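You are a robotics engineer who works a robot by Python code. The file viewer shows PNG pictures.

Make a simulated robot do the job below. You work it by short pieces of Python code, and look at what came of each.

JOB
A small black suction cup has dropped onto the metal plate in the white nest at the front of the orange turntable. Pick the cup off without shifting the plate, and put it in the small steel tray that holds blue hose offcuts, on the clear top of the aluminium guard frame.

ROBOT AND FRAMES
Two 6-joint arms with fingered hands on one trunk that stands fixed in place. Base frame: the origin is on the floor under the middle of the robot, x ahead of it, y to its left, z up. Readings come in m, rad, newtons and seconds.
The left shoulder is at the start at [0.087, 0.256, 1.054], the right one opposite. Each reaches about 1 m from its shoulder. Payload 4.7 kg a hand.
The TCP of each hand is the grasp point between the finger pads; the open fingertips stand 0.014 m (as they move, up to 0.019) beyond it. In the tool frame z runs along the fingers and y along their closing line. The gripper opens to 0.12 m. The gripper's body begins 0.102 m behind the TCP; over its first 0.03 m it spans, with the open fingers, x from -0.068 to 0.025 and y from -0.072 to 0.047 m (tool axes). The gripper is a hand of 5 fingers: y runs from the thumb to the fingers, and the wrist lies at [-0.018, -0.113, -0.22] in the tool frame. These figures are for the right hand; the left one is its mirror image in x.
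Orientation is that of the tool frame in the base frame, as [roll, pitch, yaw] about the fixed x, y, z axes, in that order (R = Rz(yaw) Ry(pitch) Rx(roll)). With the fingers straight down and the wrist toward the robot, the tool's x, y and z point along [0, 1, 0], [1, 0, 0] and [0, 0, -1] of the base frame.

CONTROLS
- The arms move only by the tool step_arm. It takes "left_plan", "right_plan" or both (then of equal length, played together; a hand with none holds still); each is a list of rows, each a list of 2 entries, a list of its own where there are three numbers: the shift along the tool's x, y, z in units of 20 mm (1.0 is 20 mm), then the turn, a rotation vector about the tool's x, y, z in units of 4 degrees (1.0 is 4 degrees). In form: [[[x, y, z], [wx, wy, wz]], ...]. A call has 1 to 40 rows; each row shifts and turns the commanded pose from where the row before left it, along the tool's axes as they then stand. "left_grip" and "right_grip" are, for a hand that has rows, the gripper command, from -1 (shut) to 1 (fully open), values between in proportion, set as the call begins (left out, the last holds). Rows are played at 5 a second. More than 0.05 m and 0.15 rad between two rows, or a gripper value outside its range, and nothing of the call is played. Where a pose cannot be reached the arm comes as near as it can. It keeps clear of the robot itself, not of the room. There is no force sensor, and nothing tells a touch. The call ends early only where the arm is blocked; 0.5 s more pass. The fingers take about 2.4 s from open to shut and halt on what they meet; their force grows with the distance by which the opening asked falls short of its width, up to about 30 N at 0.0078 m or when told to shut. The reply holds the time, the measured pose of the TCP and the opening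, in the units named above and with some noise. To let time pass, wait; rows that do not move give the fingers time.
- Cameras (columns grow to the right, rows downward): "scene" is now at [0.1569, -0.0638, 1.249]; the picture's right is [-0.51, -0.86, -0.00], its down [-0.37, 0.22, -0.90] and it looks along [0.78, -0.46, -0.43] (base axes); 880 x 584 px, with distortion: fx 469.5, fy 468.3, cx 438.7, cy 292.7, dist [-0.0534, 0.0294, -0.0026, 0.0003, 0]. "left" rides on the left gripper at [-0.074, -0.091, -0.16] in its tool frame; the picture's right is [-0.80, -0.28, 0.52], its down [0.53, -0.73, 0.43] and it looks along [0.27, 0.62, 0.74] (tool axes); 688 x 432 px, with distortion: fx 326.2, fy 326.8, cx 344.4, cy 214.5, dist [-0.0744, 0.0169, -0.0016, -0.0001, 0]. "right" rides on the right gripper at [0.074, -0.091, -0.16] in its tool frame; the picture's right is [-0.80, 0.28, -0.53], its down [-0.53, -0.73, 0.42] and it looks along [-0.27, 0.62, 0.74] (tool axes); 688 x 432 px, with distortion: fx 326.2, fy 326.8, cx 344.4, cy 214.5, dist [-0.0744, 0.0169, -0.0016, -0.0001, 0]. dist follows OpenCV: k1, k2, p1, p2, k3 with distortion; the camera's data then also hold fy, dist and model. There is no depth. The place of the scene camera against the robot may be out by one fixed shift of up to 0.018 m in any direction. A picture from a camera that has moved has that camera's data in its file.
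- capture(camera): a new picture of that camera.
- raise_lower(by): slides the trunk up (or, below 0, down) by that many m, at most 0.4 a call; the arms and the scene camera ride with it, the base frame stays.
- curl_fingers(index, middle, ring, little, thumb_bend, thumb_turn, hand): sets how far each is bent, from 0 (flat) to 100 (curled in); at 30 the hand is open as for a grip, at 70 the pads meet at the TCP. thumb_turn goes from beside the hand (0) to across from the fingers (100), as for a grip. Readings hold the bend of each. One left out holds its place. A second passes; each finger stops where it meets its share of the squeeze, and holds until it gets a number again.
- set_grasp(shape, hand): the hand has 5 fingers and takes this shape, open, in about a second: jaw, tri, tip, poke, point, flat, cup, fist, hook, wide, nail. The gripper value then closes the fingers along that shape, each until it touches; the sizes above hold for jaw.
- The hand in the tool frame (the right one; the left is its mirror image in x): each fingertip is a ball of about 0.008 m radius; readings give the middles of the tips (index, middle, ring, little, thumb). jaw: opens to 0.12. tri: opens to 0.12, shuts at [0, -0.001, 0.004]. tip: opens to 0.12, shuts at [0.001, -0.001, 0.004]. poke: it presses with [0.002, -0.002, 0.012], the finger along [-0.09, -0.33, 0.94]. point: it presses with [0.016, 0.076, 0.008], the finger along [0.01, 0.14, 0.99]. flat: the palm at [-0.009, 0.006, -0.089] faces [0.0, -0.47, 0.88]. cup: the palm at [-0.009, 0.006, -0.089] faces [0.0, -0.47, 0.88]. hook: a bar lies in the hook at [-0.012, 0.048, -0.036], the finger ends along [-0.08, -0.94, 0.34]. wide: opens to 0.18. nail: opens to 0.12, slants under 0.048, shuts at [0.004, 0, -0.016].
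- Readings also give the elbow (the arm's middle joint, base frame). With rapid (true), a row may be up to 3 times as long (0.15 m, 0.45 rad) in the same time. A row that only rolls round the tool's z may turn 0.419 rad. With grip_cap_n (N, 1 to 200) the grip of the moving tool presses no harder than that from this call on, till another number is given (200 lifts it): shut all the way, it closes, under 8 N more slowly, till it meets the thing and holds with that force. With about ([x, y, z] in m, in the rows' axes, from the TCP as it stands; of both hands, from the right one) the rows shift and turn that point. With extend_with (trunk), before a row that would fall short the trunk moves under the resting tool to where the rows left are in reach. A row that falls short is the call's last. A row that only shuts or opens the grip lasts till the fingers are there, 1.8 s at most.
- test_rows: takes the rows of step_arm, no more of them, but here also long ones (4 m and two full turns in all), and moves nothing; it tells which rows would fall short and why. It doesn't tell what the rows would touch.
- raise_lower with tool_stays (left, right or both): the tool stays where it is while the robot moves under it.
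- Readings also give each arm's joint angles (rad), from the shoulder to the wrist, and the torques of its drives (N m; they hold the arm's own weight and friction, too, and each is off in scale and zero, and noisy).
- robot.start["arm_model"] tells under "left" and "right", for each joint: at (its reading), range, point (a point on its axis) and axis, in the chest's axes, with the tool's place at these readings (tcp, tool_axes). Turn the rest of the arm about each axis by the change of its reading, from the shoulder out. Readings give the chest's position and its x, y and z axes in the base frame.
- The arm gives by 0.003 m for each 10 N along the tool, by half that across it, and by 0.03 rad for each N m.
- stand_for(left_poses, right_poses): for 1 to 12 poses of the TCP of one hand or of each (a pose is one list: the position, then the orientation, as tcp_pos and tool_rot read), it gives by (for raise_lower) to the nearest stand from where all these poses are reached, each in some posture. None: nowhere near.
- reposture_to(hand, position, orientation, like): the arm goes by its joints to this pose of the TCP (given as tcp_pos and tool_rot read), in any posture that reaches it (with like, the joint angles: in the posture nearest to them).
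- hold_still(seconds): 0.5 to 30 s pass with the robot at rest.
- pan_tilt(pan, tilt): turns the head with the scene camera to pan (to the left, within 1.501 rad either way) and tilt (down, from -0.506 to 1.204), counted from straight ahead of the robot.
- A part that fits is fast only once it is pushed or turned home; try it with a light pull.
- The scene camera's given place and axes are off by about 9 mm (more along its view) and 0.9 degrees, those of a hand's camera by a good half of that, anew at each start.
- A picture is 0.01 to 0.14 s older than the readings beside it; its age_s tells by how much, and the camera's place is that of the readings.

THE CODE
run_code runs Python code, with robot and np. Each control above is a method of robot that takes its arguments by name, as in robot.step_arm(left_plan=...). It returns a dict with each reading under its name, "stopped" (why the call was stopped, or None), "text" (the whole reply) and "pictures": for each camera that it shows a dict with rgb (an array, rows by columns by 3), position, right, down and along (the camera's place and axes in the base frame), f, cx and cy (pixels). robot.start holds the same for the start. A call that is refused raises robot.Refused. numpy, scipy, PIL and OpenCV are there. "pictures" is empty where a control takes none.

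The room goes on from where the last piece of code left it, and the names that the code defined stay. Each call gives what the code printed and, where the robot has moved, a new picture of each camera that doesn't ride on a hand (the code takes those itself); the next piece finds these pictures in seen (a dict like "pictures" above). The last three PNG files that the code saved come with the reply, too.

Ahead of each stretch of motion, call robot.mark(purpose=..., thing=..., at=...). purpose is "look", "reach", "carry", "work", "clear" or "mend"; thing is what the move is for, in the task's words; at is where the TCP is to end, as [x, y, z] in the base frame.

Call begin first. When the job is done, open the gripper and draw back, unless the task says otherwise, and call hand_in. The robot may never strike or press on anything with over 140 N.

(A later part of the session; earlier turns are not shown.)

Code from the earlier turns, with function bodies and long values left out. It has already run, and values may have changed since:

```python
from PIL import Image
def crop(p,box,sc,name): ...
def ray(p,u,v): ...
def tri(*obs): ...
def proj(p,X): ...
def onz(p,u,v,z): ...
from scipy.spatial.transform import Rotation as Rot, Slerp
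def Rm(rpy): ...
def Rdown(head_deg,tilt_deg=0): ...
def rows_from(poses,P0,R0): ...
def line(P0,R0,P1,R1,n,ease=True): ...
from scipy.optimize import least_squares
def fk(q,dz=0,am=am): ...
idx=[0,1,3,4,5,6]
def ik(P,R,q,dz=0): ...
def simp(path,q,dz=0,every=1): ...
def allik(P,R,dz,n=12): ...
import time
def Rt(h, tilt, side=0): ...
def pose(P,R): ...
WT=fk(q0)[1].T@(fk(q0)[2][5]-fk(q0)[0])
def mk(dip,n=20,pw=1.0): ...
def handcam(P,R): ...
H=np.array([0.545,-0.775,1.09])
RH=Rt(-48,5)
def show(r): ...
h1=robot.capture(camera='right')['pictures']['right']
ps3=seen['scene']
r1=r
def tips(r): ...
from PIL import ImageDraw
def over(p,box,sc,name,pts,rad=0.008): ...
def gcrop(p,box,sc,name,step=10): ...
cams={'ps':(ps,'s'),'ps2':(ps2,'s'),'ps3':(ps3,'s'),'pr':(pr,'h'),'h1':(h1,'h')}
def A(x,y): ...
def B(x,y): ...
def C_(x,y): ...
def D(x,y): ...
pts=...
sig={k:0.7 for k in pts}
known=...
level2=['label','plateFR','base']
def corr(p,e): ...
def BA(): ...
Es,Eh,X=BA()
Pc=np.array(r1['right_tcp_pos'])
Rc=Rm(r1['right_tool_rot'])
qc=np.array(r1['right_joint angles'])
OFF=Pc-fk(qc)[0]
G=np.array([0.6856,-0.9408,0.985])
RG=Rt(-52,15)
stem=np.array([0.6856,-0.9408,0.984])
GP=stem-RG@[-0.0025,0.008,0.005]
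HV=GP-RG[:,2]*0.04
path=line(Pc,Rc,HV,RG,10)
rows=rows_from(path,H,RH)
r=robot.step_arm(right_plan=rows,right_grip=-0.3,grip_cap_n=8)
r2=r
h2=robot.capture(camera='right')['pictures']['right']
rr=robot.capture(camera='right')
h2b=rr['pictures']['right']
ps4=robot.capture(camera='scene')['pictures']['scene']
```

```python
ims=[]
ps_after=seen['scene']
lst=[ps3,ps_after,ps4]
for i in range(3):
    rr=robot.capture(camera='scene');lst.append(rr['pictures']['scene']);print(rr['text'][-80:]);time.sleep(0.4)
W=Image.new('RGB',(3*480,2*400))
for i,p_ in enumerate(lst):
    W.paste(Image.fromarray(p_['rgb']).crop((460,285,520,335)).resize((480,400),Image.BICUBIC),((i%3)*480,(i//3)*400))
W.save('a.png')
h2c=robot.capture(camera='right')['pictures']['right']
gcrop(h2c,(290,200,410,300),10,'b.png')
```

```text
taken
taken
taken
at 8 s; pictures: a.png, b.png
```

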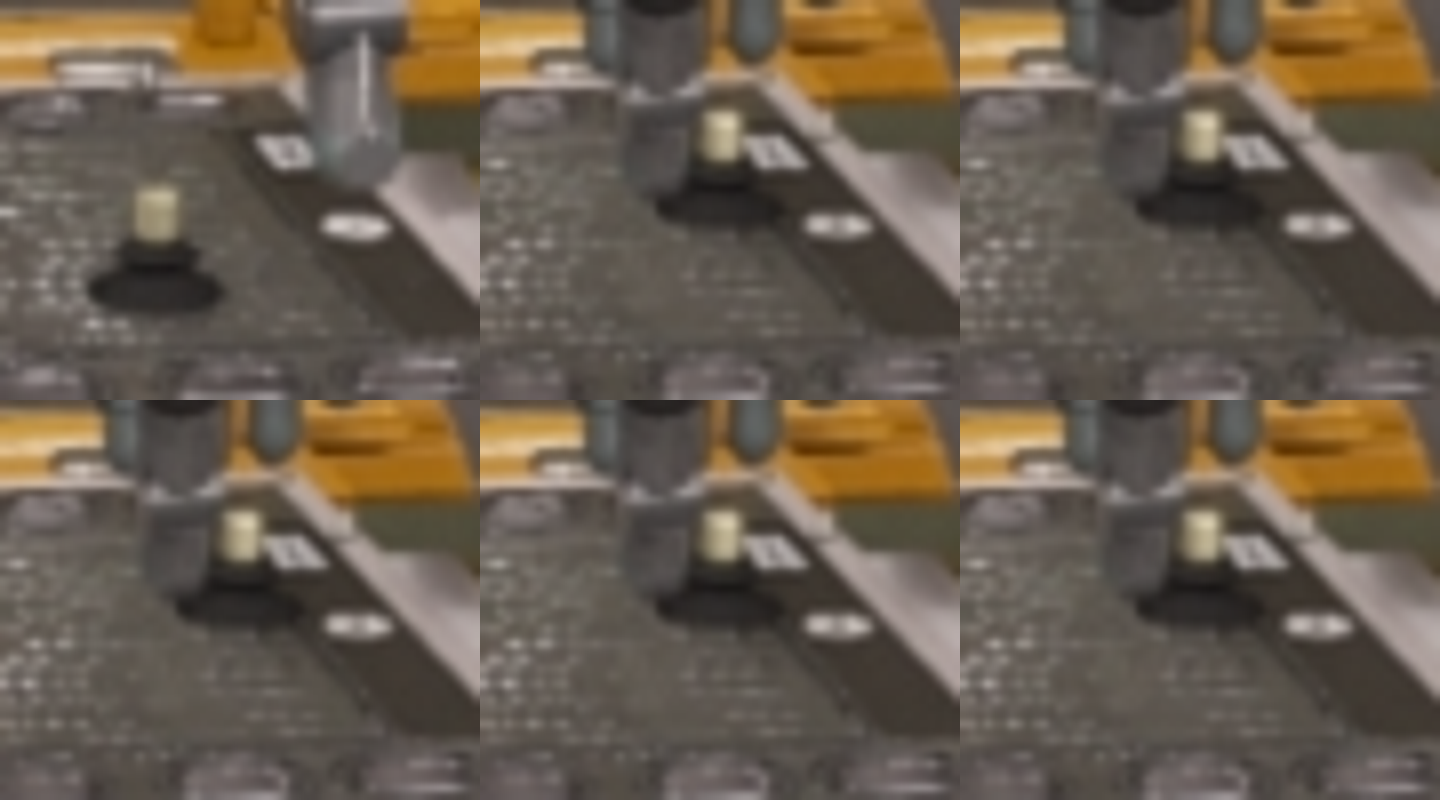

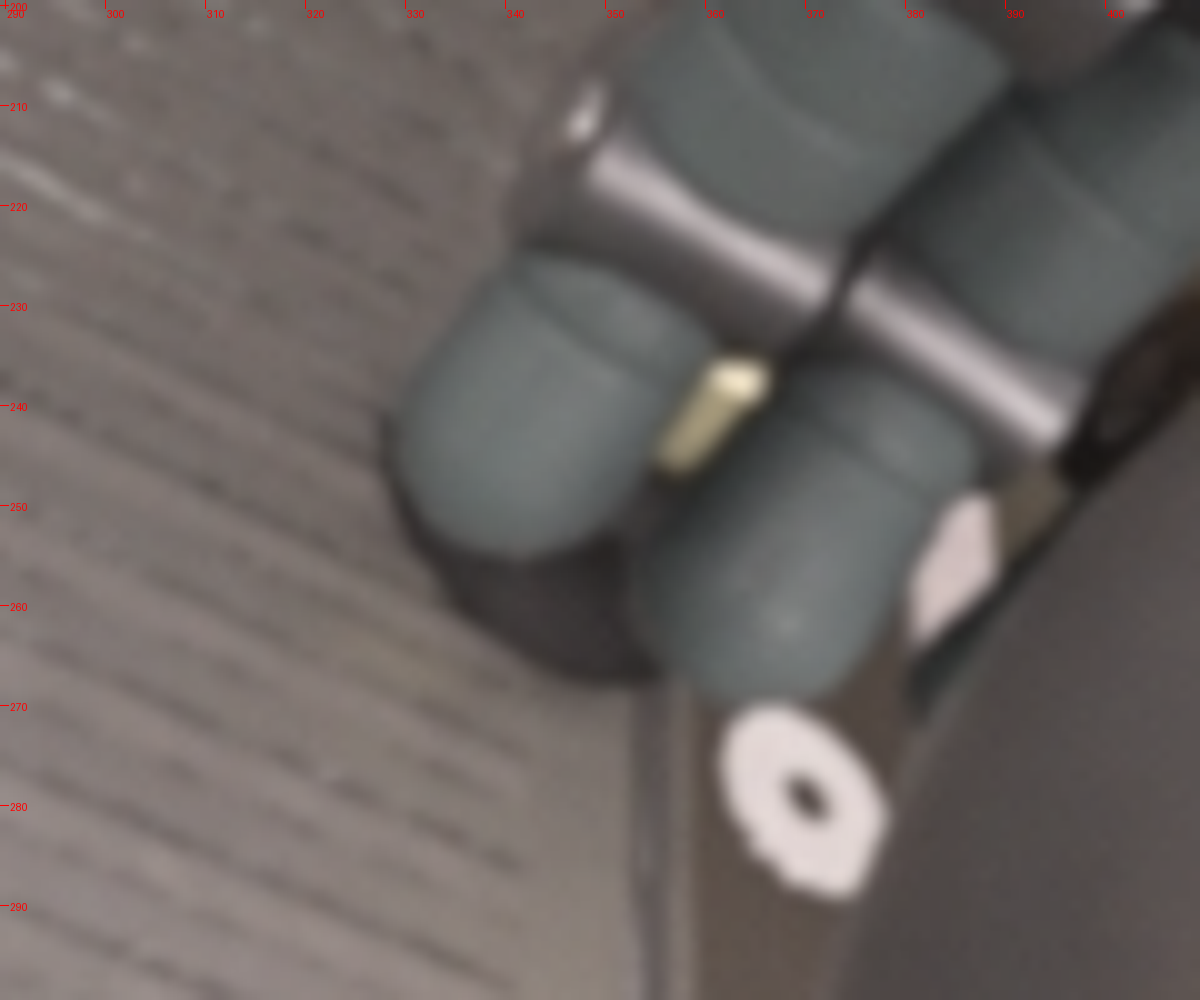

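```python
ps5=lst[-1];cams.update(h2=(h2c,'h'),ps5=(ps5,'s'))
gcrop(ps5,(470,285,515,320),26,'a.png',5)
def E(x,y): return ('h2',x/3-.5,y/3-.5)
pts['sq'].append(E(95,443));pts['oval'].append(E(436,220));pts['holeBL'].append(E(466,117));pts['peg'].append(E(1227,427))
pts['circle']=[A(1010,269),C_(1020,329),('h2',369.7,279.2)];sig['circle']=0.7;level2.append('circle')
T2=tips(r2)
known+= [(T2[0],('h2',340.5,243)),(T2[1],('h2',365.5,258.5)),(T2[2],('ps5',493.6,288.5))]
Es,Eh,X=BA()
cs=corr(ps5,Es);ch=corr(h2c,Eh)
print(onz(cs,489.7,299.7,X['top'][2]),onz(cs,489.6,310.8,X['base'][2]))
print(onz(ch,363.5,236,X['top'][2]))
```

```text
cost 12.445735435486771 172 scene [-0.006  -0.0049 -0.0102  0.0062  0.0027 -0.0024] hand [ 0.002   0.0016  0.0012  0.0047  0.0083 -0.0053]
holeL [ 0.7386 -0.6793  0.9575] [0.0014 0.0015 0.0015]
sq [ 0.8475 -0.8194  0.9576] [0.0016 0.0016 0.0015]
oval [ 0.9485 -0.9215  0.9575] [0.0023 0.0021 0.0015]
holeBL [ 1.0164 -0.9541  0.9576] [0.0029 0.0023 0.0015]
greyFL [ 0.7408 -0.6932  0.9575] [0.0014 0.0015 0.0015]
greyFR [ 0.7225 -0.7109  0.9575] [0.0014 0.0015 0.0015]
label [ 0.7374 -1.0942  0.9589] [0.0024 0.0043 0.0021]
plateFR [ 0.548  -0.9282  0.9593] [0.0011 0.0023 0.0017]
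nestlabel [ 0.573  -0.7801  0.9214] [0.0011 0.0016 0.0017]
peg [ 0.866  -1.3623  0.971 ] [0.005  0.011  0.0035]
top [ 0.6854 -0.9385  0.9886] [0.0015 0.0024 0.0017]
base [ 0.6853 -0.9387  0.9604] [0.0015 0.0024 0.0017]
t_nl [ 0.5293 -0.1157  1.0147] [0.0031 0.0015 0.0022]
t_fl [ 0.5878 -0.2289  1.0146] [0.0035 0.0018 0.0022]
t_fr [ 0.5103 -0.268   1.0144] [0.0029 0.0017 0.0022]
t_nr [ 0.4523 -0.1532  1.0147] [0.0025 0.0014 0.0022]
screw [ 0.2313 -0.4096  0.8978] [0.0013 0.0025 0.0037]
gauge [ 0.7988 -0.3835  0.9606] [0.0086 0.0037 0.005 ]
blue1 [ 0.5456 -0.2055  0.9887] [0.0038 0.0017 0.0032]
gland [ 0.771  -0.4788  1.2325] [0.0086 0.0041 0.0023]
circle [ 0.6763 -1.0346  0.9597] [0.0011 0.0026 0.0018]
[ 0.71   -1.0198  0.9886] [ 0.7103 -1.0215  0.9604]
[ 0.7102 -1.0263  0.9886]
at 8 s; pictures: a.png
```

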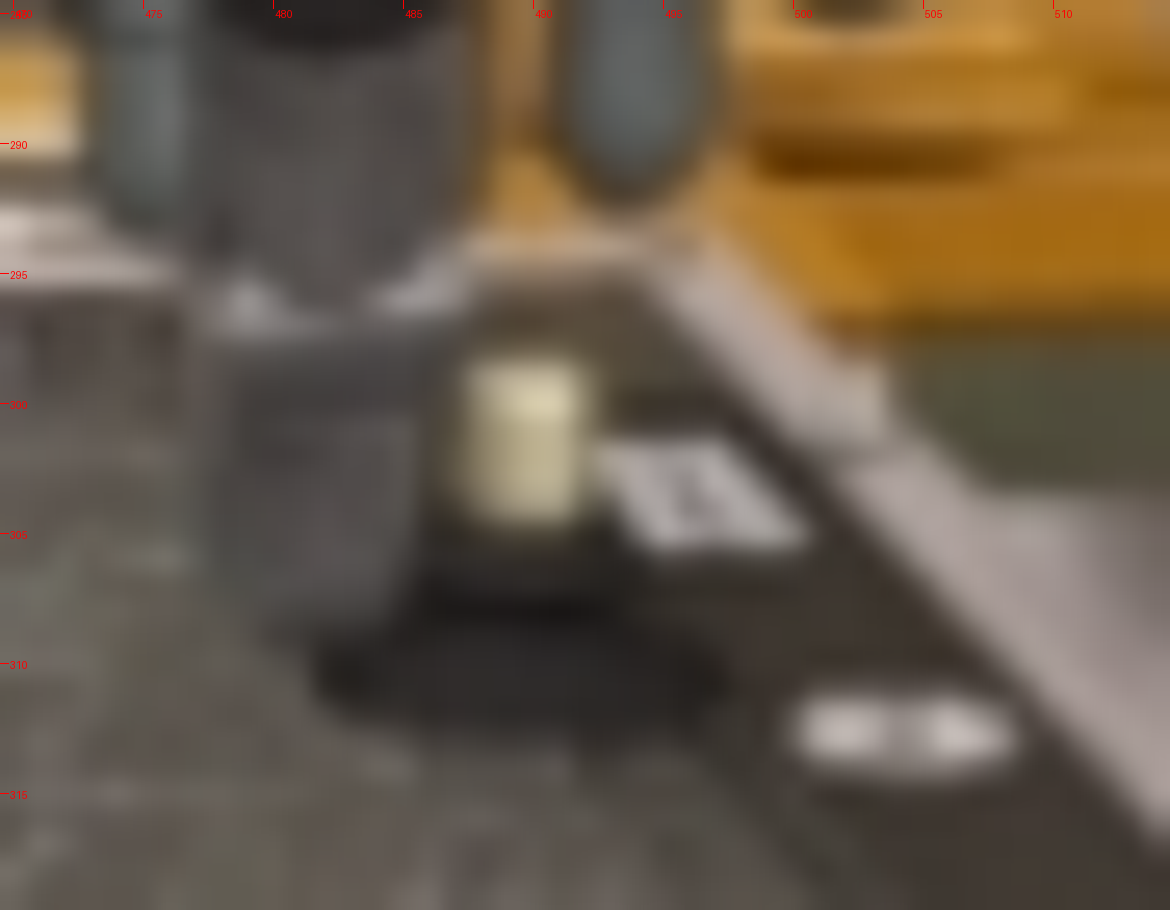

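```python
Pc=np.array(r2['right_tcp_pos']);Rc=Rm(r2['right_tool_rot']);qc=np.array(r2['right_joint angles'])
OFF=Pc-fk(qc)[0];print('off',OFF, 'wrist in tool',WT)
C2=np.array([0.7102,-1.023,0.9604])
# wrist distance to the cup with the arm stretched
from scipy.optimize import minimize
for dz in [0,0.05,0.1,0.15,0.2,0.3]:
  out=[]
  for wz in [0.10,0.12,0.14,0.16]:
    def w(x): return fk([x[0],x[1],0,x[2],0,0,0],dz)[2][5]+OFF
    s=minimize(lambda x:np.linalg.norm(w(x)[:2]-C2[:2]),[1.2,1.2,0.3],constraints={'type':'eq','fun':lambda x:w(x)[2]-(C2[2]+0.023+wz)},bounds=[(-1,2.9),(0,2.5),(0.035,2)],method='SLSQP')
    out.append((wz,round(s.fun,4),round(float(np.sqrt(0.248**2-wz**2)),4),s.x.round(2).tolist()))
  print(dz,out)
```

```text
off [ 0.00474056 -0.00149795 -0.00754609] wrist in tool [-0.01785576 -0.11340548 -0.22030787]
0 [(0.1, np.float64(0.2232), 0.2269, [1.21, 1.17, 0.17]), (0.12, np.float64(0.2249), 0.217, [1.25, 1.18, 0.17]), (0.14, np.float64(0.2272), 0.2047, [1.29, 1.19, 0.17]), (0.16, np.float64(0.2299), 0.1895, [1.32, 1.2, 0.17])]
0.05 [(0.1, np.float64(0.2212), 0.2269, [1.13, 1.14, 0.17]), (0.12, np.float64(0.2216), 0.217, [1.16, 1.15, 0.17]), (0.14, np.float64(0.2226), 0.2047, [1.2, 1.16, 0.17]), (0.16, np.float64(0.224), 0.1895, [1.23, 1.17, 0.17])]
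0.1 [(0.1, np.float64(0.2223), 0.2269, [1.04, 1.11, 0.17]), (0.12, np.float64(0.2215), 0.217, [1.08, 1.13, 0.17]), (0.14, np.float64(0.2212), 0.2047, [1.11, 1.14, 0.17]), (0.16, np.float64(0.2213), 0.1895, [1.14, 1.15, 0.17])]
0.15 [(0.1, np.float64(0.2267), 0.2269, [0.97, 1.08, 0.17]), (0.12, np.float64(0.2246), 0.217, [1.01, 1.09, 0.16]), (0.14, np.float64(0.2229), 0.2047, [1.03, 1.11, 0.17]), (0.16, np.float64(0.2218), 0.1895, [1.06, 1.12, 0.17])]
0.2 [(0.1, np.float64(0.2344), 0.2269, [0.9, 1.04, 0.17]), (0.12, np.float64(0.2309), 0.217, [0.93, 1.06, 0.17]), (0.14, np.float64(0.228), 0.2047, [0.96, 1.07, 0.17]), (0.16, np.float64(0.2256), 0.1895, [0.99, 1.09, 0.17])]
0.3 [(0.1, np.float64(0.26), 0.2269, [0.77, 0.96, 0.17]), (0.12, np.float64(0.2538), 0.217, [0.8, 0.98, 0.17]), (0.14, np.float64(0.2481), 0.2047, [0.82, 0.99, 0.17]), (0.16, np.float64(0.2429), 0.1895, [0.85, 1.01, 0.17])]
at 8 s; pictures: none, as the robot has not moved
```

```python
def cupmodel(c,zb):
    out=[]
    for rad,z in [(0.0187,0.0005),(0.0115,0.0105),(0.0115,0.0155),(0.0062,0.016),(0.0062,0.0282)]:
        out.append([np.array([c[0]+rad*np.cos(a),c[1]+rad*np.sin(a),zb+z]) for a in np.linspace(0,2*np.pi,41)])
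    return out
def overc(p,box,sc,name,c,zb,balls=[]):
    over(p,box,sc,name,balls);im=Image.open(name);d=ImageDraw.Draw(im)
    for ring in cupmodel(c,zb):
        d.line([tuple((proj(p,x)+0.5-box[:2])*sc) for x in ring],fill=(0,255,0))
    im.save(name)
zb=X['base'][2]
overc(ch,np.array((315,215,395,295)),11,'a.png',[0.7102,-1.023],zb)
overc(corr(h1,Eh),np.array((305,155,365,205)),14,'b.png',X['base'],zb)
over(corr(ps3,Es),(440,120,580,270),7,'c.png',[np.array(h1['position'])],0.02)
```

```text
at 8 s; pictures: a.png, b.png, c.png
```

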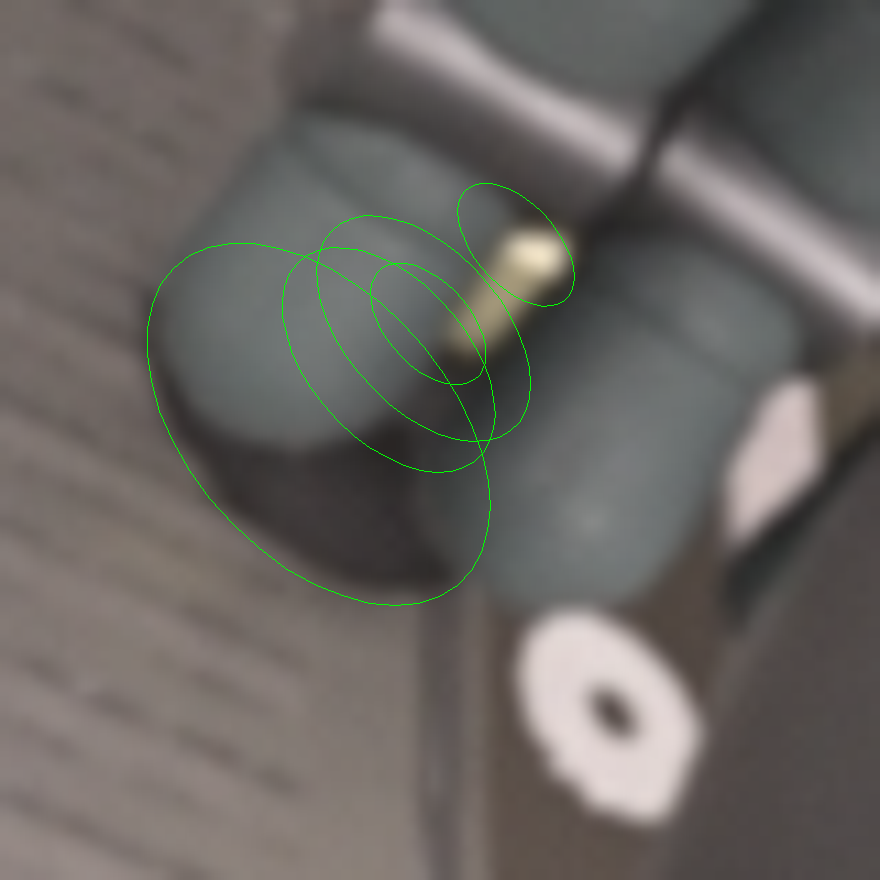

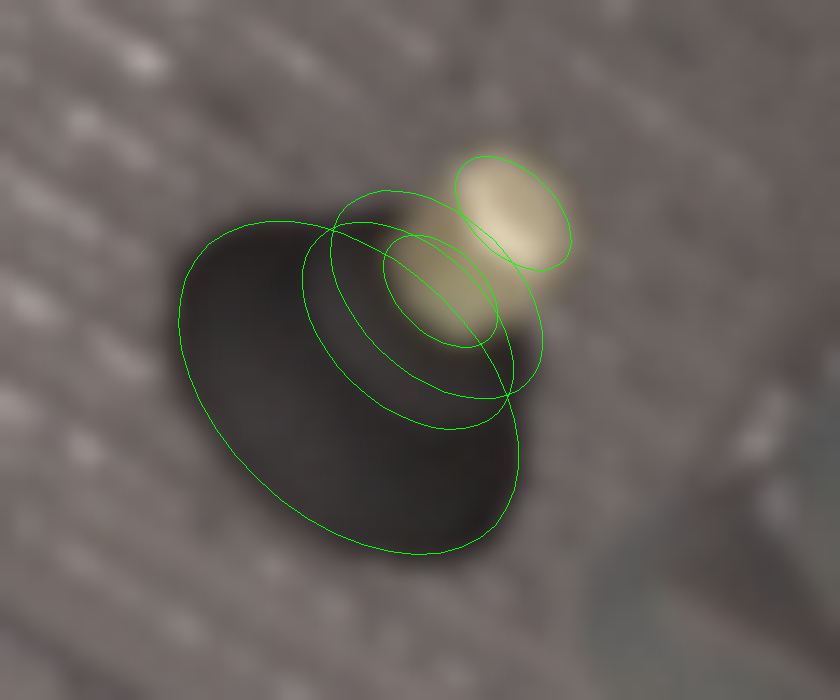

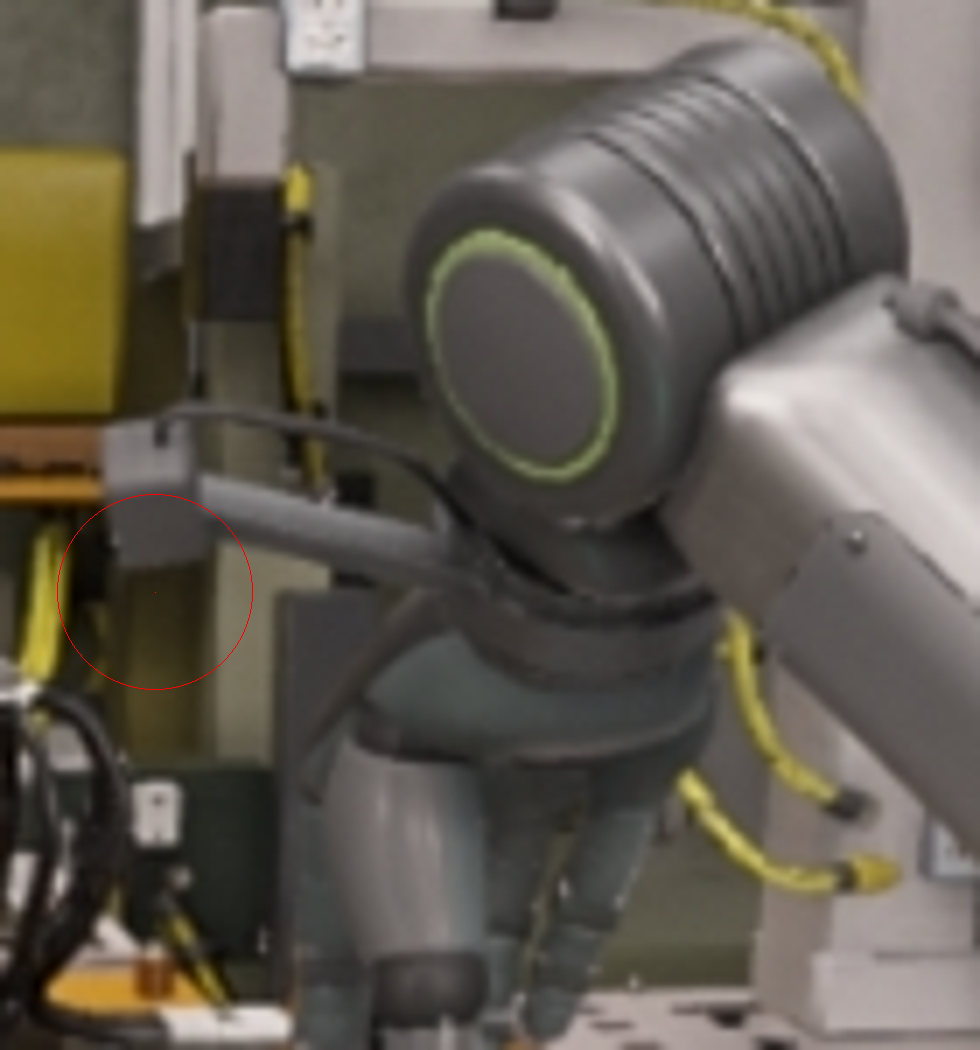

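```python
edge=[(327.7,243),(329.7,252.5),(335,260.3),(342,265.2),(350,267.8),(354,267.8)]
E3=np.array([onz(ch,u,v,zb+0.0005)[:2] for u,v in edge])
for Rb in [0.0187,0.0195,0.020]:
    s=least_squares(lambda c:np.linalg.norm(E3-c,axis=1)-Rb,[0.712,-1.026]);print(Rb,s.x.round(4),s.fun.round(4),proj(cs,[*s.x,zb]).round(1))
C2=np.array([0.7115,-1.0255,zb])
def Rside(g,phi,t):
    p_=np.radians(phi);z=np.array([np.sin(p_),0,-np.cos(p_)]);y=np.array([0,1.,0]);R=np.array([np.cross(y,z),y,z]).T
    R=Rot.from_rotvec([np.radians(t),0,0]).as_matrix()@R   # lift the finger side
    return Rot.from_euler('z',g,degrees=True).as_matrix()@R
PIN=np.array([0.0035,-0.001,0.0045])
def Rside2(g,phi,t):
    # heading h=g+90, forward tilt t about the level x, then roll phi about tool y
    return Rt(g+90,t)@Rot.from_euler('y',-phi,degrees=True).as_matrix()
print(Rside2(0,58,0).round(2),Rside(0,58,0).round(2))
S2=C2+[0,0,0.0225]
for dz in [0,0.07]:
  for phi,t_ in [(50,22),(54,18),(56,16),(58,14),(60,12),(62,10),(58,18),(60,15),(62,13),(64,10)]:
    best=None
    for g in [-76,-80,-84,-88]:
        R=Rside2(g,phi,t_);P=S2-R@PIN
        q,e=ik(P-OFF,R,[1.2,1.2,0,0.5,0.4,-0.5,-1.0],dz)
        if best is None or (q[3]-100*e)>best[0]: best=(q[3]-100*e,g,q,e,R,P)
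    _,g,q,e,R,P=best
    camz=min((P+R@np.array(c))[2] for c in([0.074,-0.091,-0.16],[0.083,-0.11,-0.184]))-zb
    dv=(R@np.array([0.007,0.028,0.001]))[2]
    print(dz,phi,t_,'g',g,q[idx].round(2),round(e,4),'cam',round(camz,3),'idx-thumb dz',round(dv,4))
```

```text
0.0187 [ 0.7117 -1.024 ] [ 0.0001  0.0001  0.0003 -0.0005 -0.0002  0.0005] [489.7 310.5]
0.0195 [ 0.7121 -1.0249] [-0.0003  0.0002  0.0005 -0.0003 -0.0003  0.0001] [489.7 310.4]
0.02 [ 0.7123 -1.0255] [-0.0006  0.0002  0.0006 -0.0002 -0.0003 -0.0001] [489.8 310.3]
[[-0.53  0.    0.85]
 [ 0.    1.   -0.  ]
 [-0.85  0.   -0.53]] [[-0.53  0.    0.85]
 [ 0.    1.    0.  ]
 [-0.85  0.   -0.53]]
0 50 22 g -88 [ 1.19  1.22  0.17  1.01 -0.48 -1.36] 0.0017 cam 0.037 idx-thumb dz 0.0049
0 54 18 g -88 [ 1.16  1.2   0.24  0.83 -0.49 -1.24] 0.0 cam 0.032 idx-thumb dz 0.0027
0 56 16 g -88 [ 1.13  1.2   0.29  0.74 -0.51 -1.17] 0.0 cam 0.03 idx-thumb dz 0.0016
0 58 14 g -88 [ 1.11  1.19  0.33  0.66 -0.51 -1.13] 0.0 cam 0.027 idx-thumb dz 0.0005
0 60 12 g -88 [ 1.1   1.18  0.35  0.6  -0.52 -1.1 ] 0.0 cam 0.025 idx-thumb dz -0.0006
0 62 10 g -88 [ 1.09  1.17  0.37  0.53 -0.53 -1.08] 0.0 cam 0.022 idx-thumb dz -0.0017
0 58 18 g -88 [ 1.01  1.2   0.44  0.69 -0.5  -1.01] 0.0 cam 0.02 idx-thumb dz 0.0025
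0 60 15 g -88 [ 1.03  1.19  0.44  0.61 -0.51 -1.02] 0.0 cam 0.019 idx-thumb dz 0.0009
0 62 13 g -88 [ 1.03  1.18  0.45  0.55 -0.52 -1.  ] 0.0 cam 0.016 idx-thumb dz -0.0002
0 64 10 g -84 [ 1.02  1.19  0.44  0.67 -0.52 -1.18] 0.0 cam 0.015 idx-thumb dz -0.0018
0.07 50 22 g -88 [ 1.01  1.18  0.26  1.12 -0.42 -1.33] 0.0 cam 0.037 idx-thumb dz 0.0049
0.07 54 18 g -88 [ 0.97  1.17  0.35  0.88 -0.43 -1.15] 0.0 cam 0.032 idx-thumb dz 0.0027
0.07 56 16 g -88 [ 0.96  1.16  0.38  0.78 -0.44 -1.09] 0.0 cam 0.03 idx-thumb dz 0.0016
0.07 58 14 g -88 [ 0.96  1.16  0.39  0.69 -0.44 -1.05] 0.0 cam 0.027 idx-thumb dz 0.0005
0.07 60 12 g -88 [ 0.95  1.15  0.41  0.62 -0.45 -1.02] 0.0 cam 0.025 idx-thumb dz -0.0006
0.07 62 10 g -88 [ 0.95  1.14  0.42  0.54 -0.45 -1.  ] 0.0 cam 0.022 idx-thumb dz -0.0017
0.07 58 18 g -88 [ 0.88  1.16  0.47  0.7  -0.41 -0.95] 0.0 cam 0.02 idx-thumb dz 0.0025
0.07 60 15 g -88 [ 0.9   1.15  0.47  0.62 -0.42 -0.94] 0.0 cam 0.019 idx-thumb dz 0.0009
0.07 62 13 g -88 [ 0.9   1.14  0.48  0.54 -0.43 -0.92] 0.0 cam 0.016 idx-thumb dz -0.0002
0.07 64 10 g -84 [ 0.89  1.16  0.47  0.69 -0.43 -1.12] 0.0 cam 0.015 idx-thumb dz -0.0018
at 8 s; pictures: none, as the robot has not moved
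```

```python
print(robot.test_rows(right_plan=[[[0,0,0],[0,0,0]]])['text'])
print('meas',np.round(tips(r2),4)[[0,4]]);print('cmd',np.round([HV+RG@np.array(t) for t in r2['right_fingertips']],4)[[0,4]])
C2=np.array([0.712,-1.0248,zb]);S2=C2+[0,0,0.024]
for g,phi,t_ in [(-88,57,15.5),(-91,57,15.5),(-85,57,15.5),(-88,58,16)]:
    R2=Rside2(g,phi,t_);G2=S2-R2@PIN
    PG=G2-0.03*np.array([np.cos(np.radians(g+10)),np.sin(np.radians(g+10)),0])+[0,0,0.025]
    path=line(HV,RG,PG,R2,12)+line(PG,R2,G2,R2,4)
    q,e=ik(G2-OFF,R2,[1.2,1.2,0,0.5,0.4,-0.5,-1.0])
    print(g,phi,t_,G2.round(4),q[idx].round(2),round(e,4),robot.test_rows(right_plan=rows_from(path,HV,RG))['text'])
R2=Rside2(-88,57,15.5);G2=S2-R2@PIN
PG=G2-0.03*np.array([np.cos(np.radians(-78)),np.sin(np.radians(-78)),0])+[0,0,0.025]
path=line(HV,RG,PG,R2,12)+line(PG,R2,G2,R2,4);q=qc
for P,R in path:
    q,e=ik(P-OFF,R,q)
    tp=[P+R@np.array(t) for t in r2['right_fingertips']]
    print(P.round(3),q[idx].round(2),round(e,4),'cam',(P+R@[0.081,-0.107,-0.179]).round(3),'lowtip',round(min(t[2] for t in tp)-zb,3),'to stem',round(min(np.linalg.norm(t-(C2+[0,0,0.024])) for t in tp),3))
```

```text
every row is in reach
right fingertips at the last pose, as now bent (base frame): [[0.699, -0.943, 1.029], [0.683, -0.955, 1.028], [0.668, -0.967, 1.033], [0.653, -0.978, 1.047], [0.658, -0.902, 1.014]]
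meas [[ 0.6983 -0.94    1.0281]
 [ 0.6561 -0.9     1.0131]]
cmd [[ 0.6996 -0.9424  1.0291]
 [ 0.6576 -0.9024  1.0137]]
-88 57 15.5 [ 0.7115 -1.0229  0.9898] [ 1.11  1.19  0.34  0.7  -0.51 -1.12] 0.0 every row is in reach
right fingertips at the last pose, as now bent (base frame): [[0.742, -1.021, 0.99], [0.738, -1.033, 1.005], [0.734, -1.04, 1.024], [0.73, -1.038, 1.047], [0.683, -1.027, 0.979]]
-91 57 15.5 [ 0.7116 -1.0229  0.9898] [ 1.11  1.18  0.35  0.56 -0.52 -0.99] 0.0 every row is in reach
right fingertips at the last pose, as now bent (base frame): [[0.742, -1.023, 0.99], [0.737, -1.034, 1.005], [0.733, -1.041, 1.024], [0.73, -1.039, 1.047], [0.683, -1.026, 0.98]]
-85 57 15.5 [ 0.7114 -1.023   0.9898] [ 1.12  1.21  0.3   0.85 -0.51 -1.29] 0.0 every row is in reach
right fingertips at the last pose, as now bent (base frame): [[0.741, -1.02, 0.989], [0.738, -1.032, 1.005], [0.735, -1.039, 1.024], [0.731, -1.037, 1.047], [0.684, -1.029, 0.979]]
-88 58 16 [ 0.7114 -1.0229  0.9898] [ 1.06  1.2   0.4   0.67 -0.51 -1.06] 0.0 every row is in reach
right fingertips at the last pose, as now bent (base frame): [[0.742, -1.021, 0.99], [0.737, -1.033, 1.006], [0.733, -1.039, 1.025], [0.73, -1.037, 1.047], [0.683, -1.027, 0.979]]
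[ 0.677 -0.928  1.025] [ 1.14  1.24  0.66  0.39 -1.23  0.19] 0.0 cam [ 0.646 -0.754  1.163] lowtip 0.052 to stem 0.084
[ 0.679 -0.932  1.024] [ 1.13  1.23  0.67  0.39 -1.2   0.13] 0.0 cam [ 0.645 -0.752  1.152] lowtip 0.051 to stem 0.081
[ 0.682 -0.938  1.023] [ 1.11  1.23  0.68  0.38 -1.16  0.06] 0.0 cam [ 0.642 -0.751  1.139] lowtip 0.049 to stem 0.077
[ 0.684 -0.945  1.022] [ 1.08  1.23  0.7   0.39 -1.11 -0.02] 0.0 cam [ 0.638 -0.751  1.124] lowtip 0.048 to stem 0.072
[ 0.687 -0.952  1.021] [ 1.06  1.23  0.71  0.39 -1.06 -0.11] 0.0 cam [ 0.633 -0.753  1.108] lowtip 0.047 to stem 0.068
[ 0.69  -0.959  1.02 ] [ 1.03  1.23  0.72  0.4  -1.   -0.21] 0.0 cam [ 0.627 -0.756  1.091] lowtip 0.046 to stem 0.064
[ 0.693 -0.966  1.019] [ 1.    1.23  0.73  0.42 -0.94 -0.31] 0.0 cam [ 0.62  -0.762  1.074] lowtip 0.045 to stem 0.061
[ 0.696 -0.973  1.018] [ 0.98  1.23  0.73  0.45 -0.88 -0.42] 0.0 cam [ 0.612 -0.77   1.058] lowtip 0.045 to stem 0.059
[ 0.699 -0.979  1.017] [ 0.96  1.23  0.73  0.48 -0.83 -0.53] 0.0 cam [ 0.605 -0.778  1.043] lowtip 0.044 to stem 0.057
[ 0.702 -0.985  1.016] [ 0.94  1.23  0.72  0.51 -0.77 -0.63] 0.0 cam [ 0.598 -0.788  1.031] lowtip 0.045 to stem 0.055
[ 0.704 -0.99   1.015] [ 0.93  1.23  0.71  0.55 -0.73 -0.73] 0.0 cam [ 0.592 -0.796  1.022] lowtip 0.045 to stem 0.052
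[ 0.705 -0.994  1.015] [ 0.93  1.23  0.7   0.58 -0.7  -0.81] 0.0 cam [ 0.588 -0.803  1.015] lowtip 0.045 to stem 0.049
[ 0.706 -1.     1.01 ] [ 0.95  1.23  0.65  0.59 -0.67 -0.85] 0.0 cam [ 0.589 -0.809  1.01 ] lowtip 0.04 to stem 0.043
[ 0.708 -1.008  1.002] [ 0.98  1.22  0.56  0.62 -0.62 -0.92] 0.0 cam [ 0.591 -0.818  1.002] lowtip 0.033 to stem 0.035
[ 0.71  -1.017  0.995] [ 1.04  1.2   0.45  0.66 -0.57 -1.02] 0.0 cam [ 0.592 -0.827  0.995] lowtip 0.025 to stem 0.031
[ 0.711 -1.023  0.99 ] [ 1.11  1.19  0.34  0.7  -0.51 -1.12] 0.0 cam [ 0.594 -0.833  0.99 ] lowtip 0.02 to stem 0.03
at 8 s; pictures: scene
```

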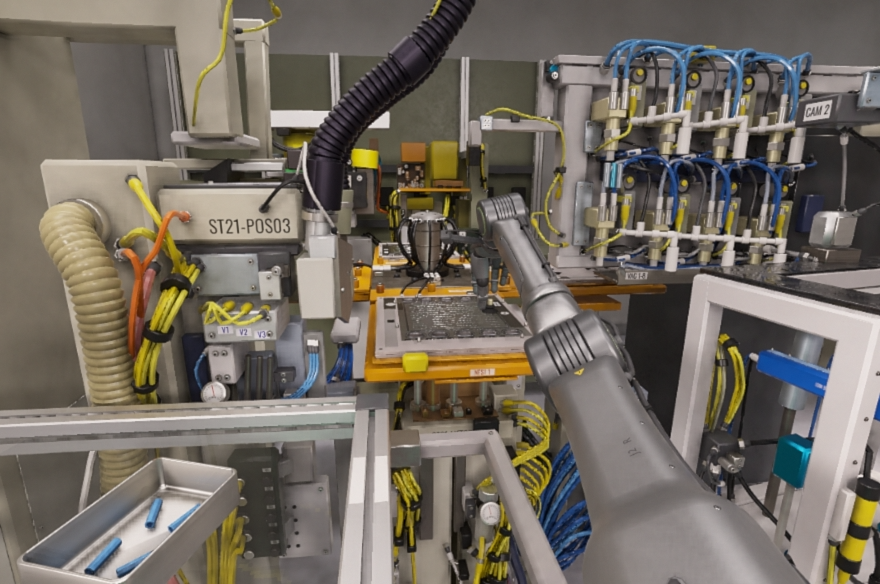

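```python
R2=Rside2(-89,57,15.5);G2=S2-R2@PIN
PG=G2-0.025*np.array([np.cos(np.radians(-80)),np.sin(np.radians(-80)),0])+[0,0,0.022]
rows=rows_from(line(HV,RG,PG,R2,13),HV,RG)
print(max(np.linalg.norm(x[1]) for x in rows)*np.radians(4))
robot.mark(purpose='reach',thing='suction cup',at=G2.round(4).tolist())
r=robot.step_arm(right_plan=rows,right_grip=-0.4,grip_cap_n=8)
show(r);r3=r;CP,CR=PG,R2
print('cmd',PG.round(4),'rot err deg',np.degrees(Rot.from_matrix(Rm(r['right_tool_rot'])@R2.T).as_rotvec()).round(2))
time.sleep(0.5)
h3=robot.capture(camera='right')['pictures']['right']
crop(h3,(0,0,688,432),2,'a.png')
overc(corr(h3,Eh),np.array((230,200,400,370)),6,'b.png',C2,zb,tips(r3))
```

```text
0.10928032063752337
stopped None
clock 11.5
right_tcp_pos [0.7076, -0.9979, 1.0128]
right_tool_rot [2.678, 0.942, 1.205]
right_width 0.0366
right_shape jaw
right_bend [59.0, 58.0, 58.0, 58.0, 58.0, 100.0]
right_fingertips [[0.0064, 0.0254, 0.0043], [-0.0123, 0.0261, 0.0051], [-0.0326, 0.0269, 0.0001], [-0.0512, 0.0284, -0.0143], [0.0, -0.0271, 0.0034]]
right_joint angles [0.935, 1.225, 0.0, 0.681, 0.55, -0.684, -0.792]
right_joint torques [22.58, 22.81, -0.64, 8.26, -0.25, 1.54, 0.26]
right_elbow [0.312, -0.6272, 1.01]
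right joints allow a turn about the tool's z of [1.396, -0.175]
chest position [0.0054, -0.0044, 1.0207]
cmd [ 0.7072 -0.9983  1.0118] rot err deg [0.04 0.25 0.07]
at 12 s; pictures: scene, a.png, b.png
```

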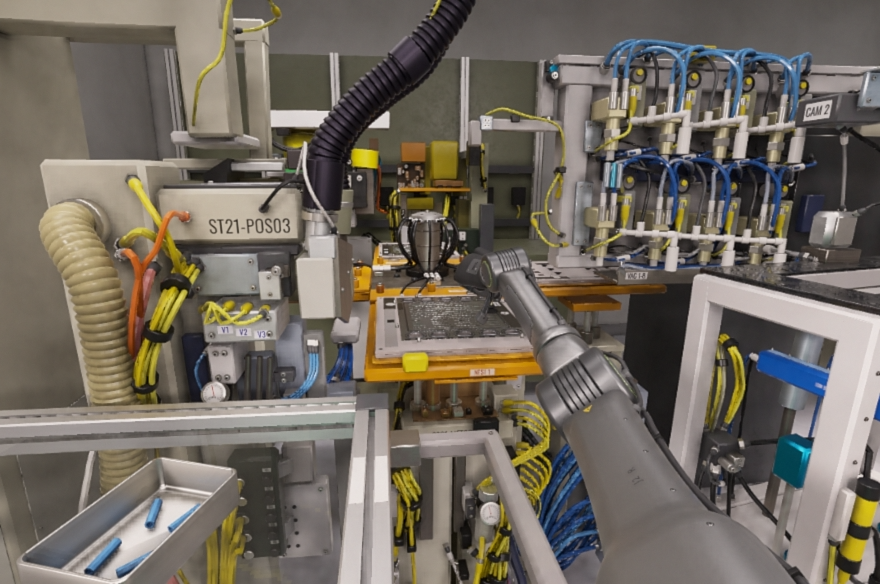

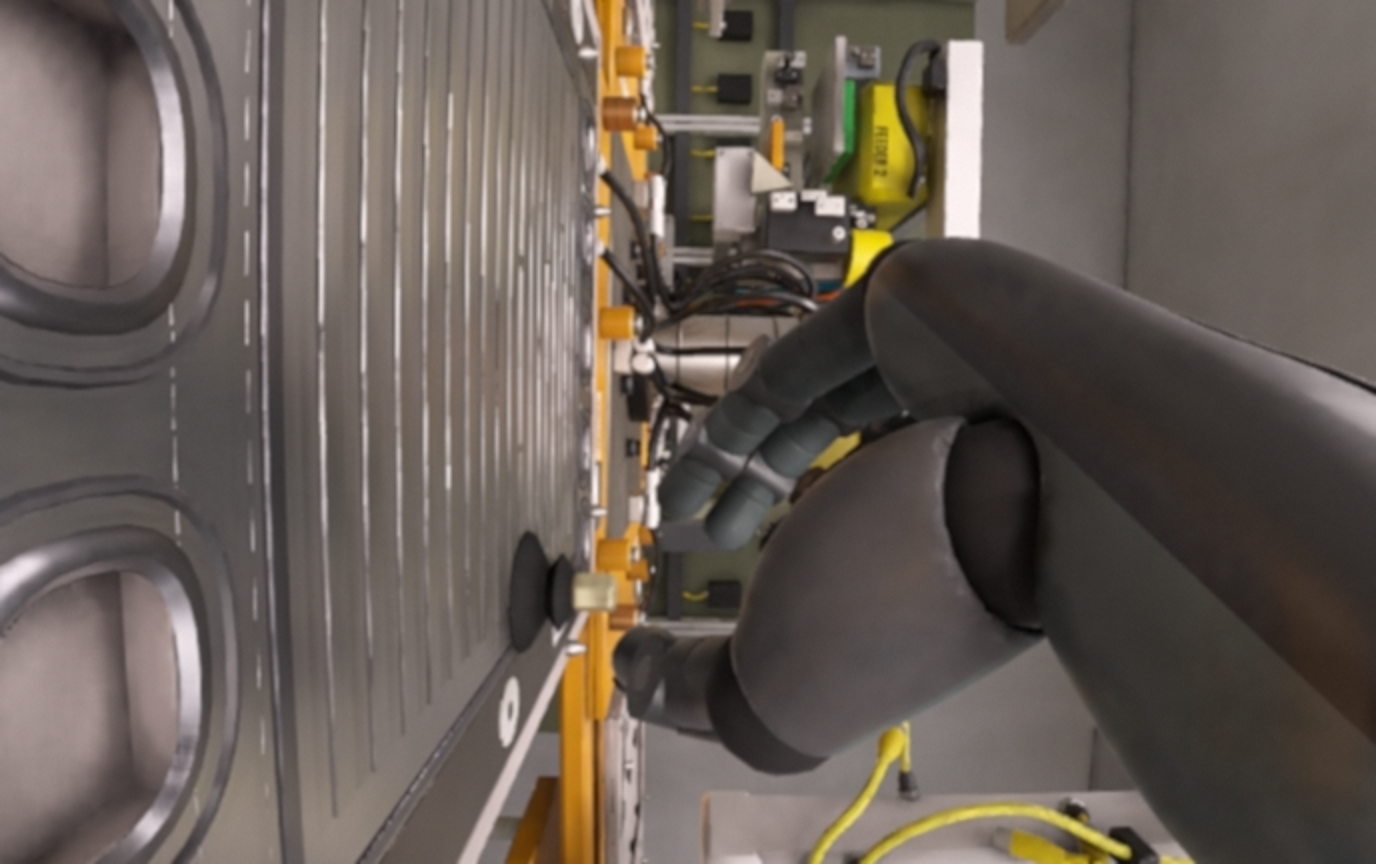

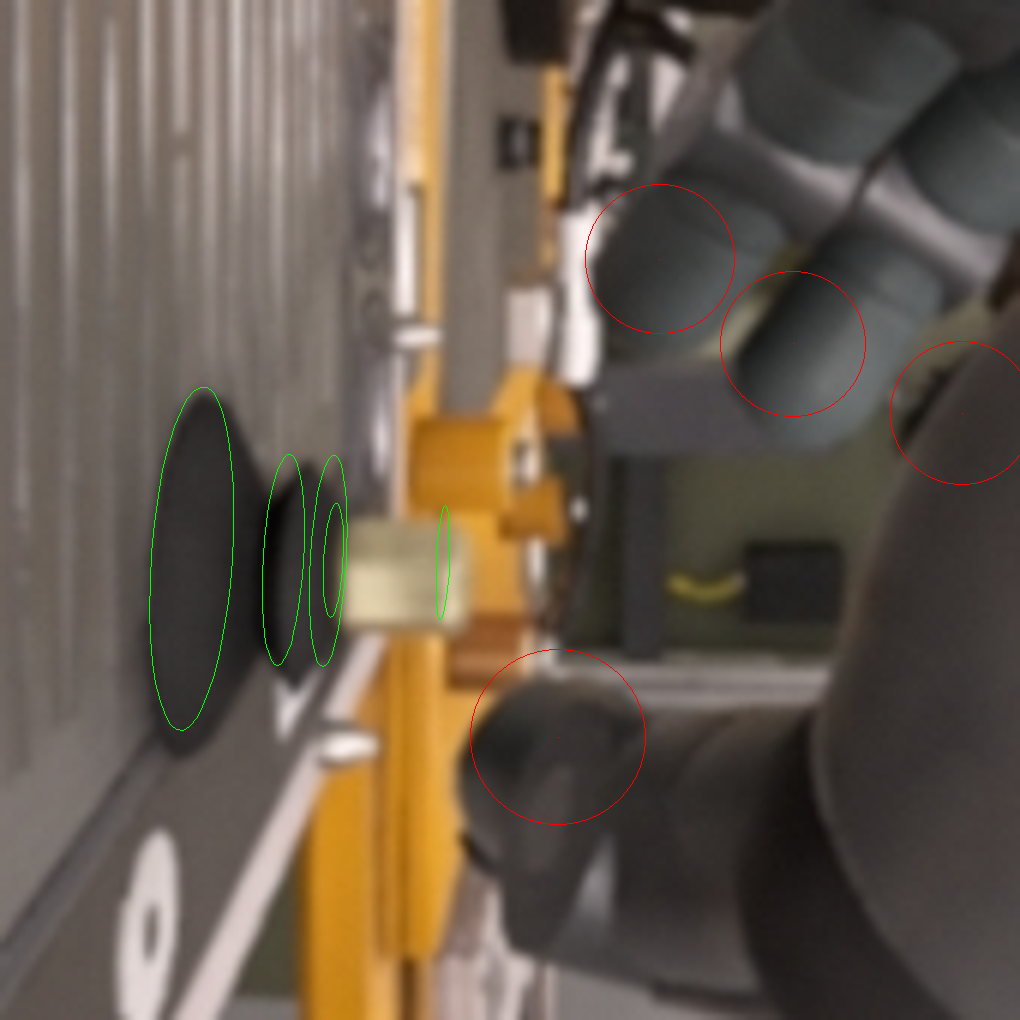

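```python
C2=np.array([0.7122,-1.0255,zb]);S2=C2+[0,0,0.0245]
G2=S2-R2@PIN
rows=rows_from(line(CP,CR,G2-[0,0,0.0005],R2,5),CP,CR)
print(robot.test_rows(right_plan=rows)['text'])
r=robot.step_arm(right_plan=rows,grip_cap_n=8)
show(r);r4=r;CP=G2-[0,0,0.0005]
print('cmd',CP.round(4),'rot err deg',np.degrees(Rot.from_matrix(Rm(r['right_tool_rot'])@R2.T).as_rotvec()).round(2))
print('stem in tool',(Rm(r['right_tool_rot']).T@(S2-r['right_tcp_pos'])).round(4))
time.sleep(0.3)
h4=robot.capture(camera='right')['pictures']['right']
crop(h4,(0,0,688,432),2,'a.png')
overc(corr(h4,Eh),np.array((250,210,400,360)),7,'b.png',C2,zb,tips(r4))
```

```text
every row is in reach
right fingertips at the last pose, as now bent (base frame): [[0.739, -1.023, 0.989], [0.735, -1.035, 1.005], [0.731, -1.041, 1.024], [0.727, -1.039, 1.046], [0.686, -1.027, 0.981]]
stopped None
clock 13.3
right_tcp_pos [0.7127, -1.0252, 0.9903]
right_tool_rot [2.678, 0.942, 1.205]
right_width 0.0366
right_shape jaw
right_bend [59.0, 58.0, 58.0, 58.0, 58.0, 100.0]
right_fingertips [[0.0064, 0.0254, 0.0043], [-0.0123, 0.0261, 0.0051], [-0.0326, 0.0269, 0.0001], [-0.0512, 0.0284, -0.0143], [0.0, -0.0271, 0.0034]]
right_joint angles [1.126, 1.187, 0.0, 0.307, 0.663, -0.494, -1.11]
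right_joint torques [24.74, 18.21, -0.97, 9.03, 0.11, 1.65, 0.21]
right_elbow [0.3473, -0.6055, 1.0464]
right joints allow a turn about the tool's z of [0.0, 0.0]
chest position [0.0055, -0.0044, 1.0207]
cmd [ 0.7117 -1.0236  0.9898] rot err deg [0.04 0.25 0.07]
stem in tool [ 0.0041 -0.0019  0.003 ]
at 13 s; pictures: scene, a.png, b.png
```

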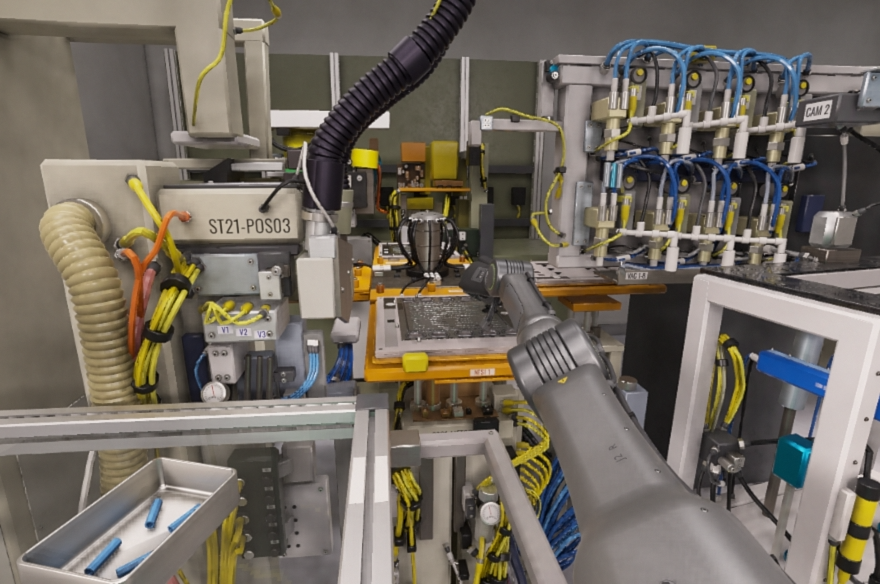

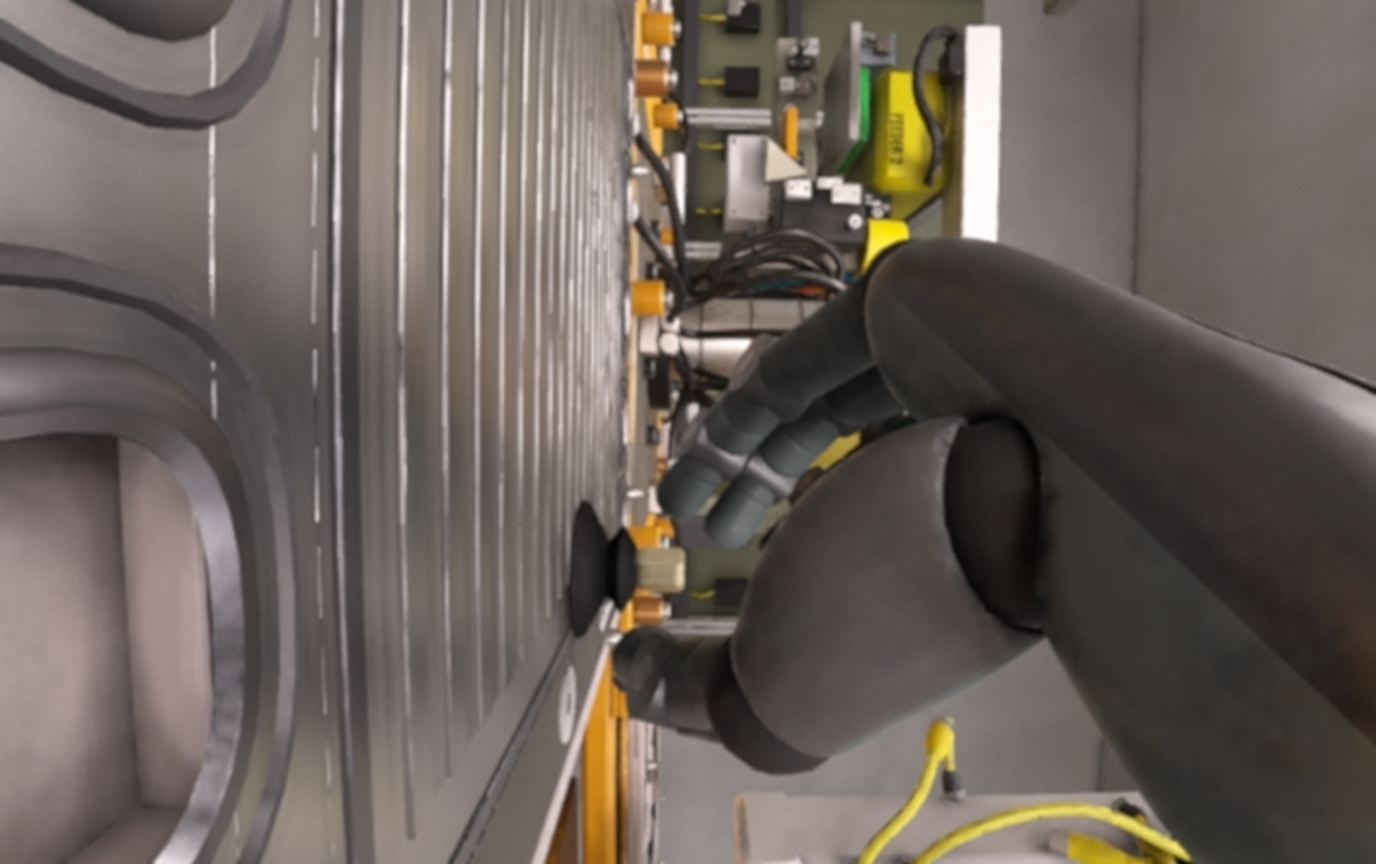

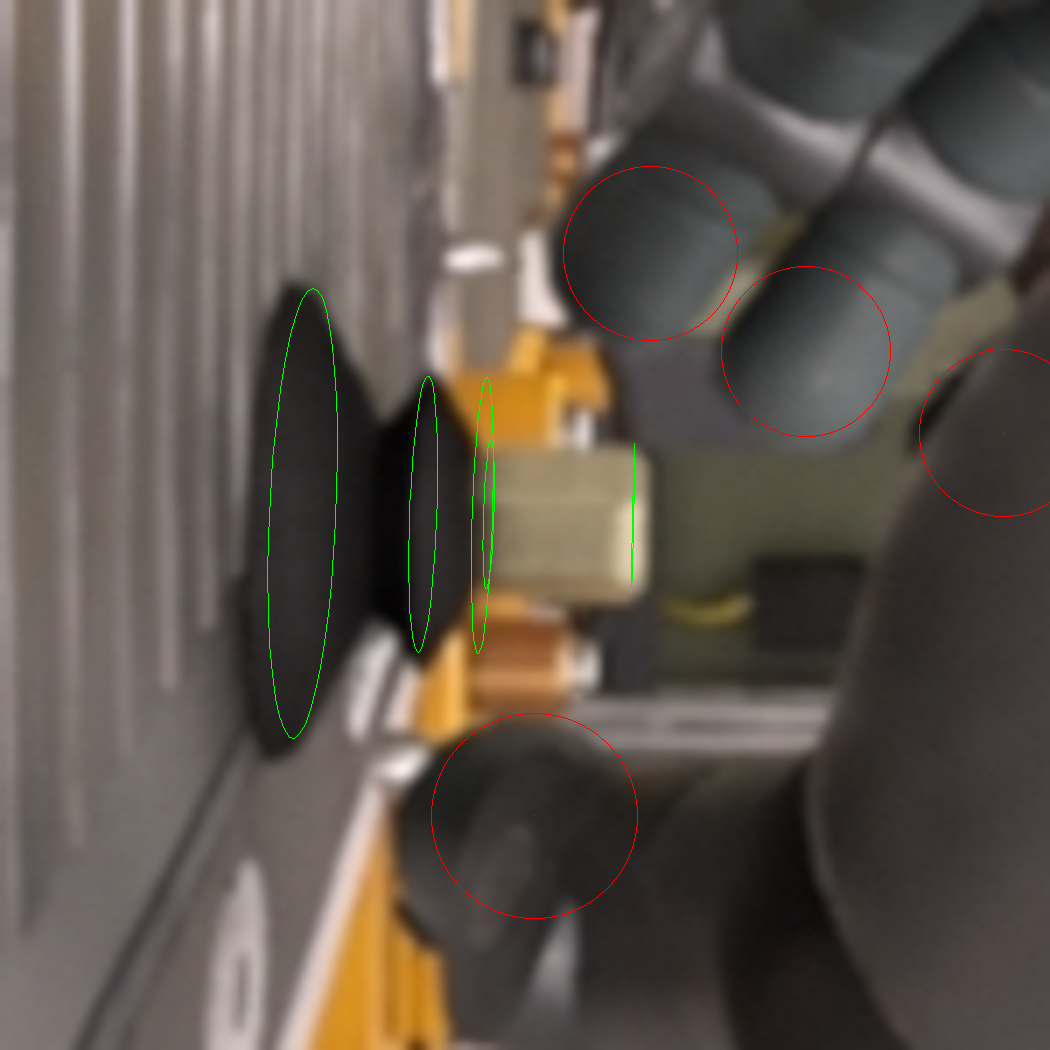

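```python
r=robot.step_arm(right_plan=[[[0,0,0],[0,0,0]]],right_grip=-1,grip_cap_n=7)
show(r);r5=r
h5=robot.capture(camera='right')['pictures']['right']
overc(corr(h5,Eh),np.array((250,210,400,360)),7,'b.png',C2,zb,tips(r5))
```

```text
stopped None
clock 15.7
right_tcp_pos [0.7125, -1.0253, 0.9904]
right_tool_rot [2.673, 0.94, 1.202]
right_width 0.0041
right_shape jaw
right_bend [67.0, 71.0, 71.0, 71.0, 68.0, 100.0]
right_fingertips [[0.0071, 0.0128, 0.0046], [-0.0128, 0.0046, 0.0037], [-0.0337, 0.0048, -0.0002], [-0.0511, 0.0077, -0.0144], [-0.0002, -0.0117, 0.0029]]
right_joint angles [1.126, 1.187, 0.0, 0.309, 0.663, -0.496, -1.108]
right_joint torques [23.81, 18.57, -0.17, 9.2, 0.13, 1.54, 0.14]
right_elbow [0.3473, -0.6055, 1.0464]
right joints allow a turn about the tool's z of [0.0, 0.0]
chest position [0.0054, -0.0043, 1.0207]
at 16 s; pictures: scene, b.png
```

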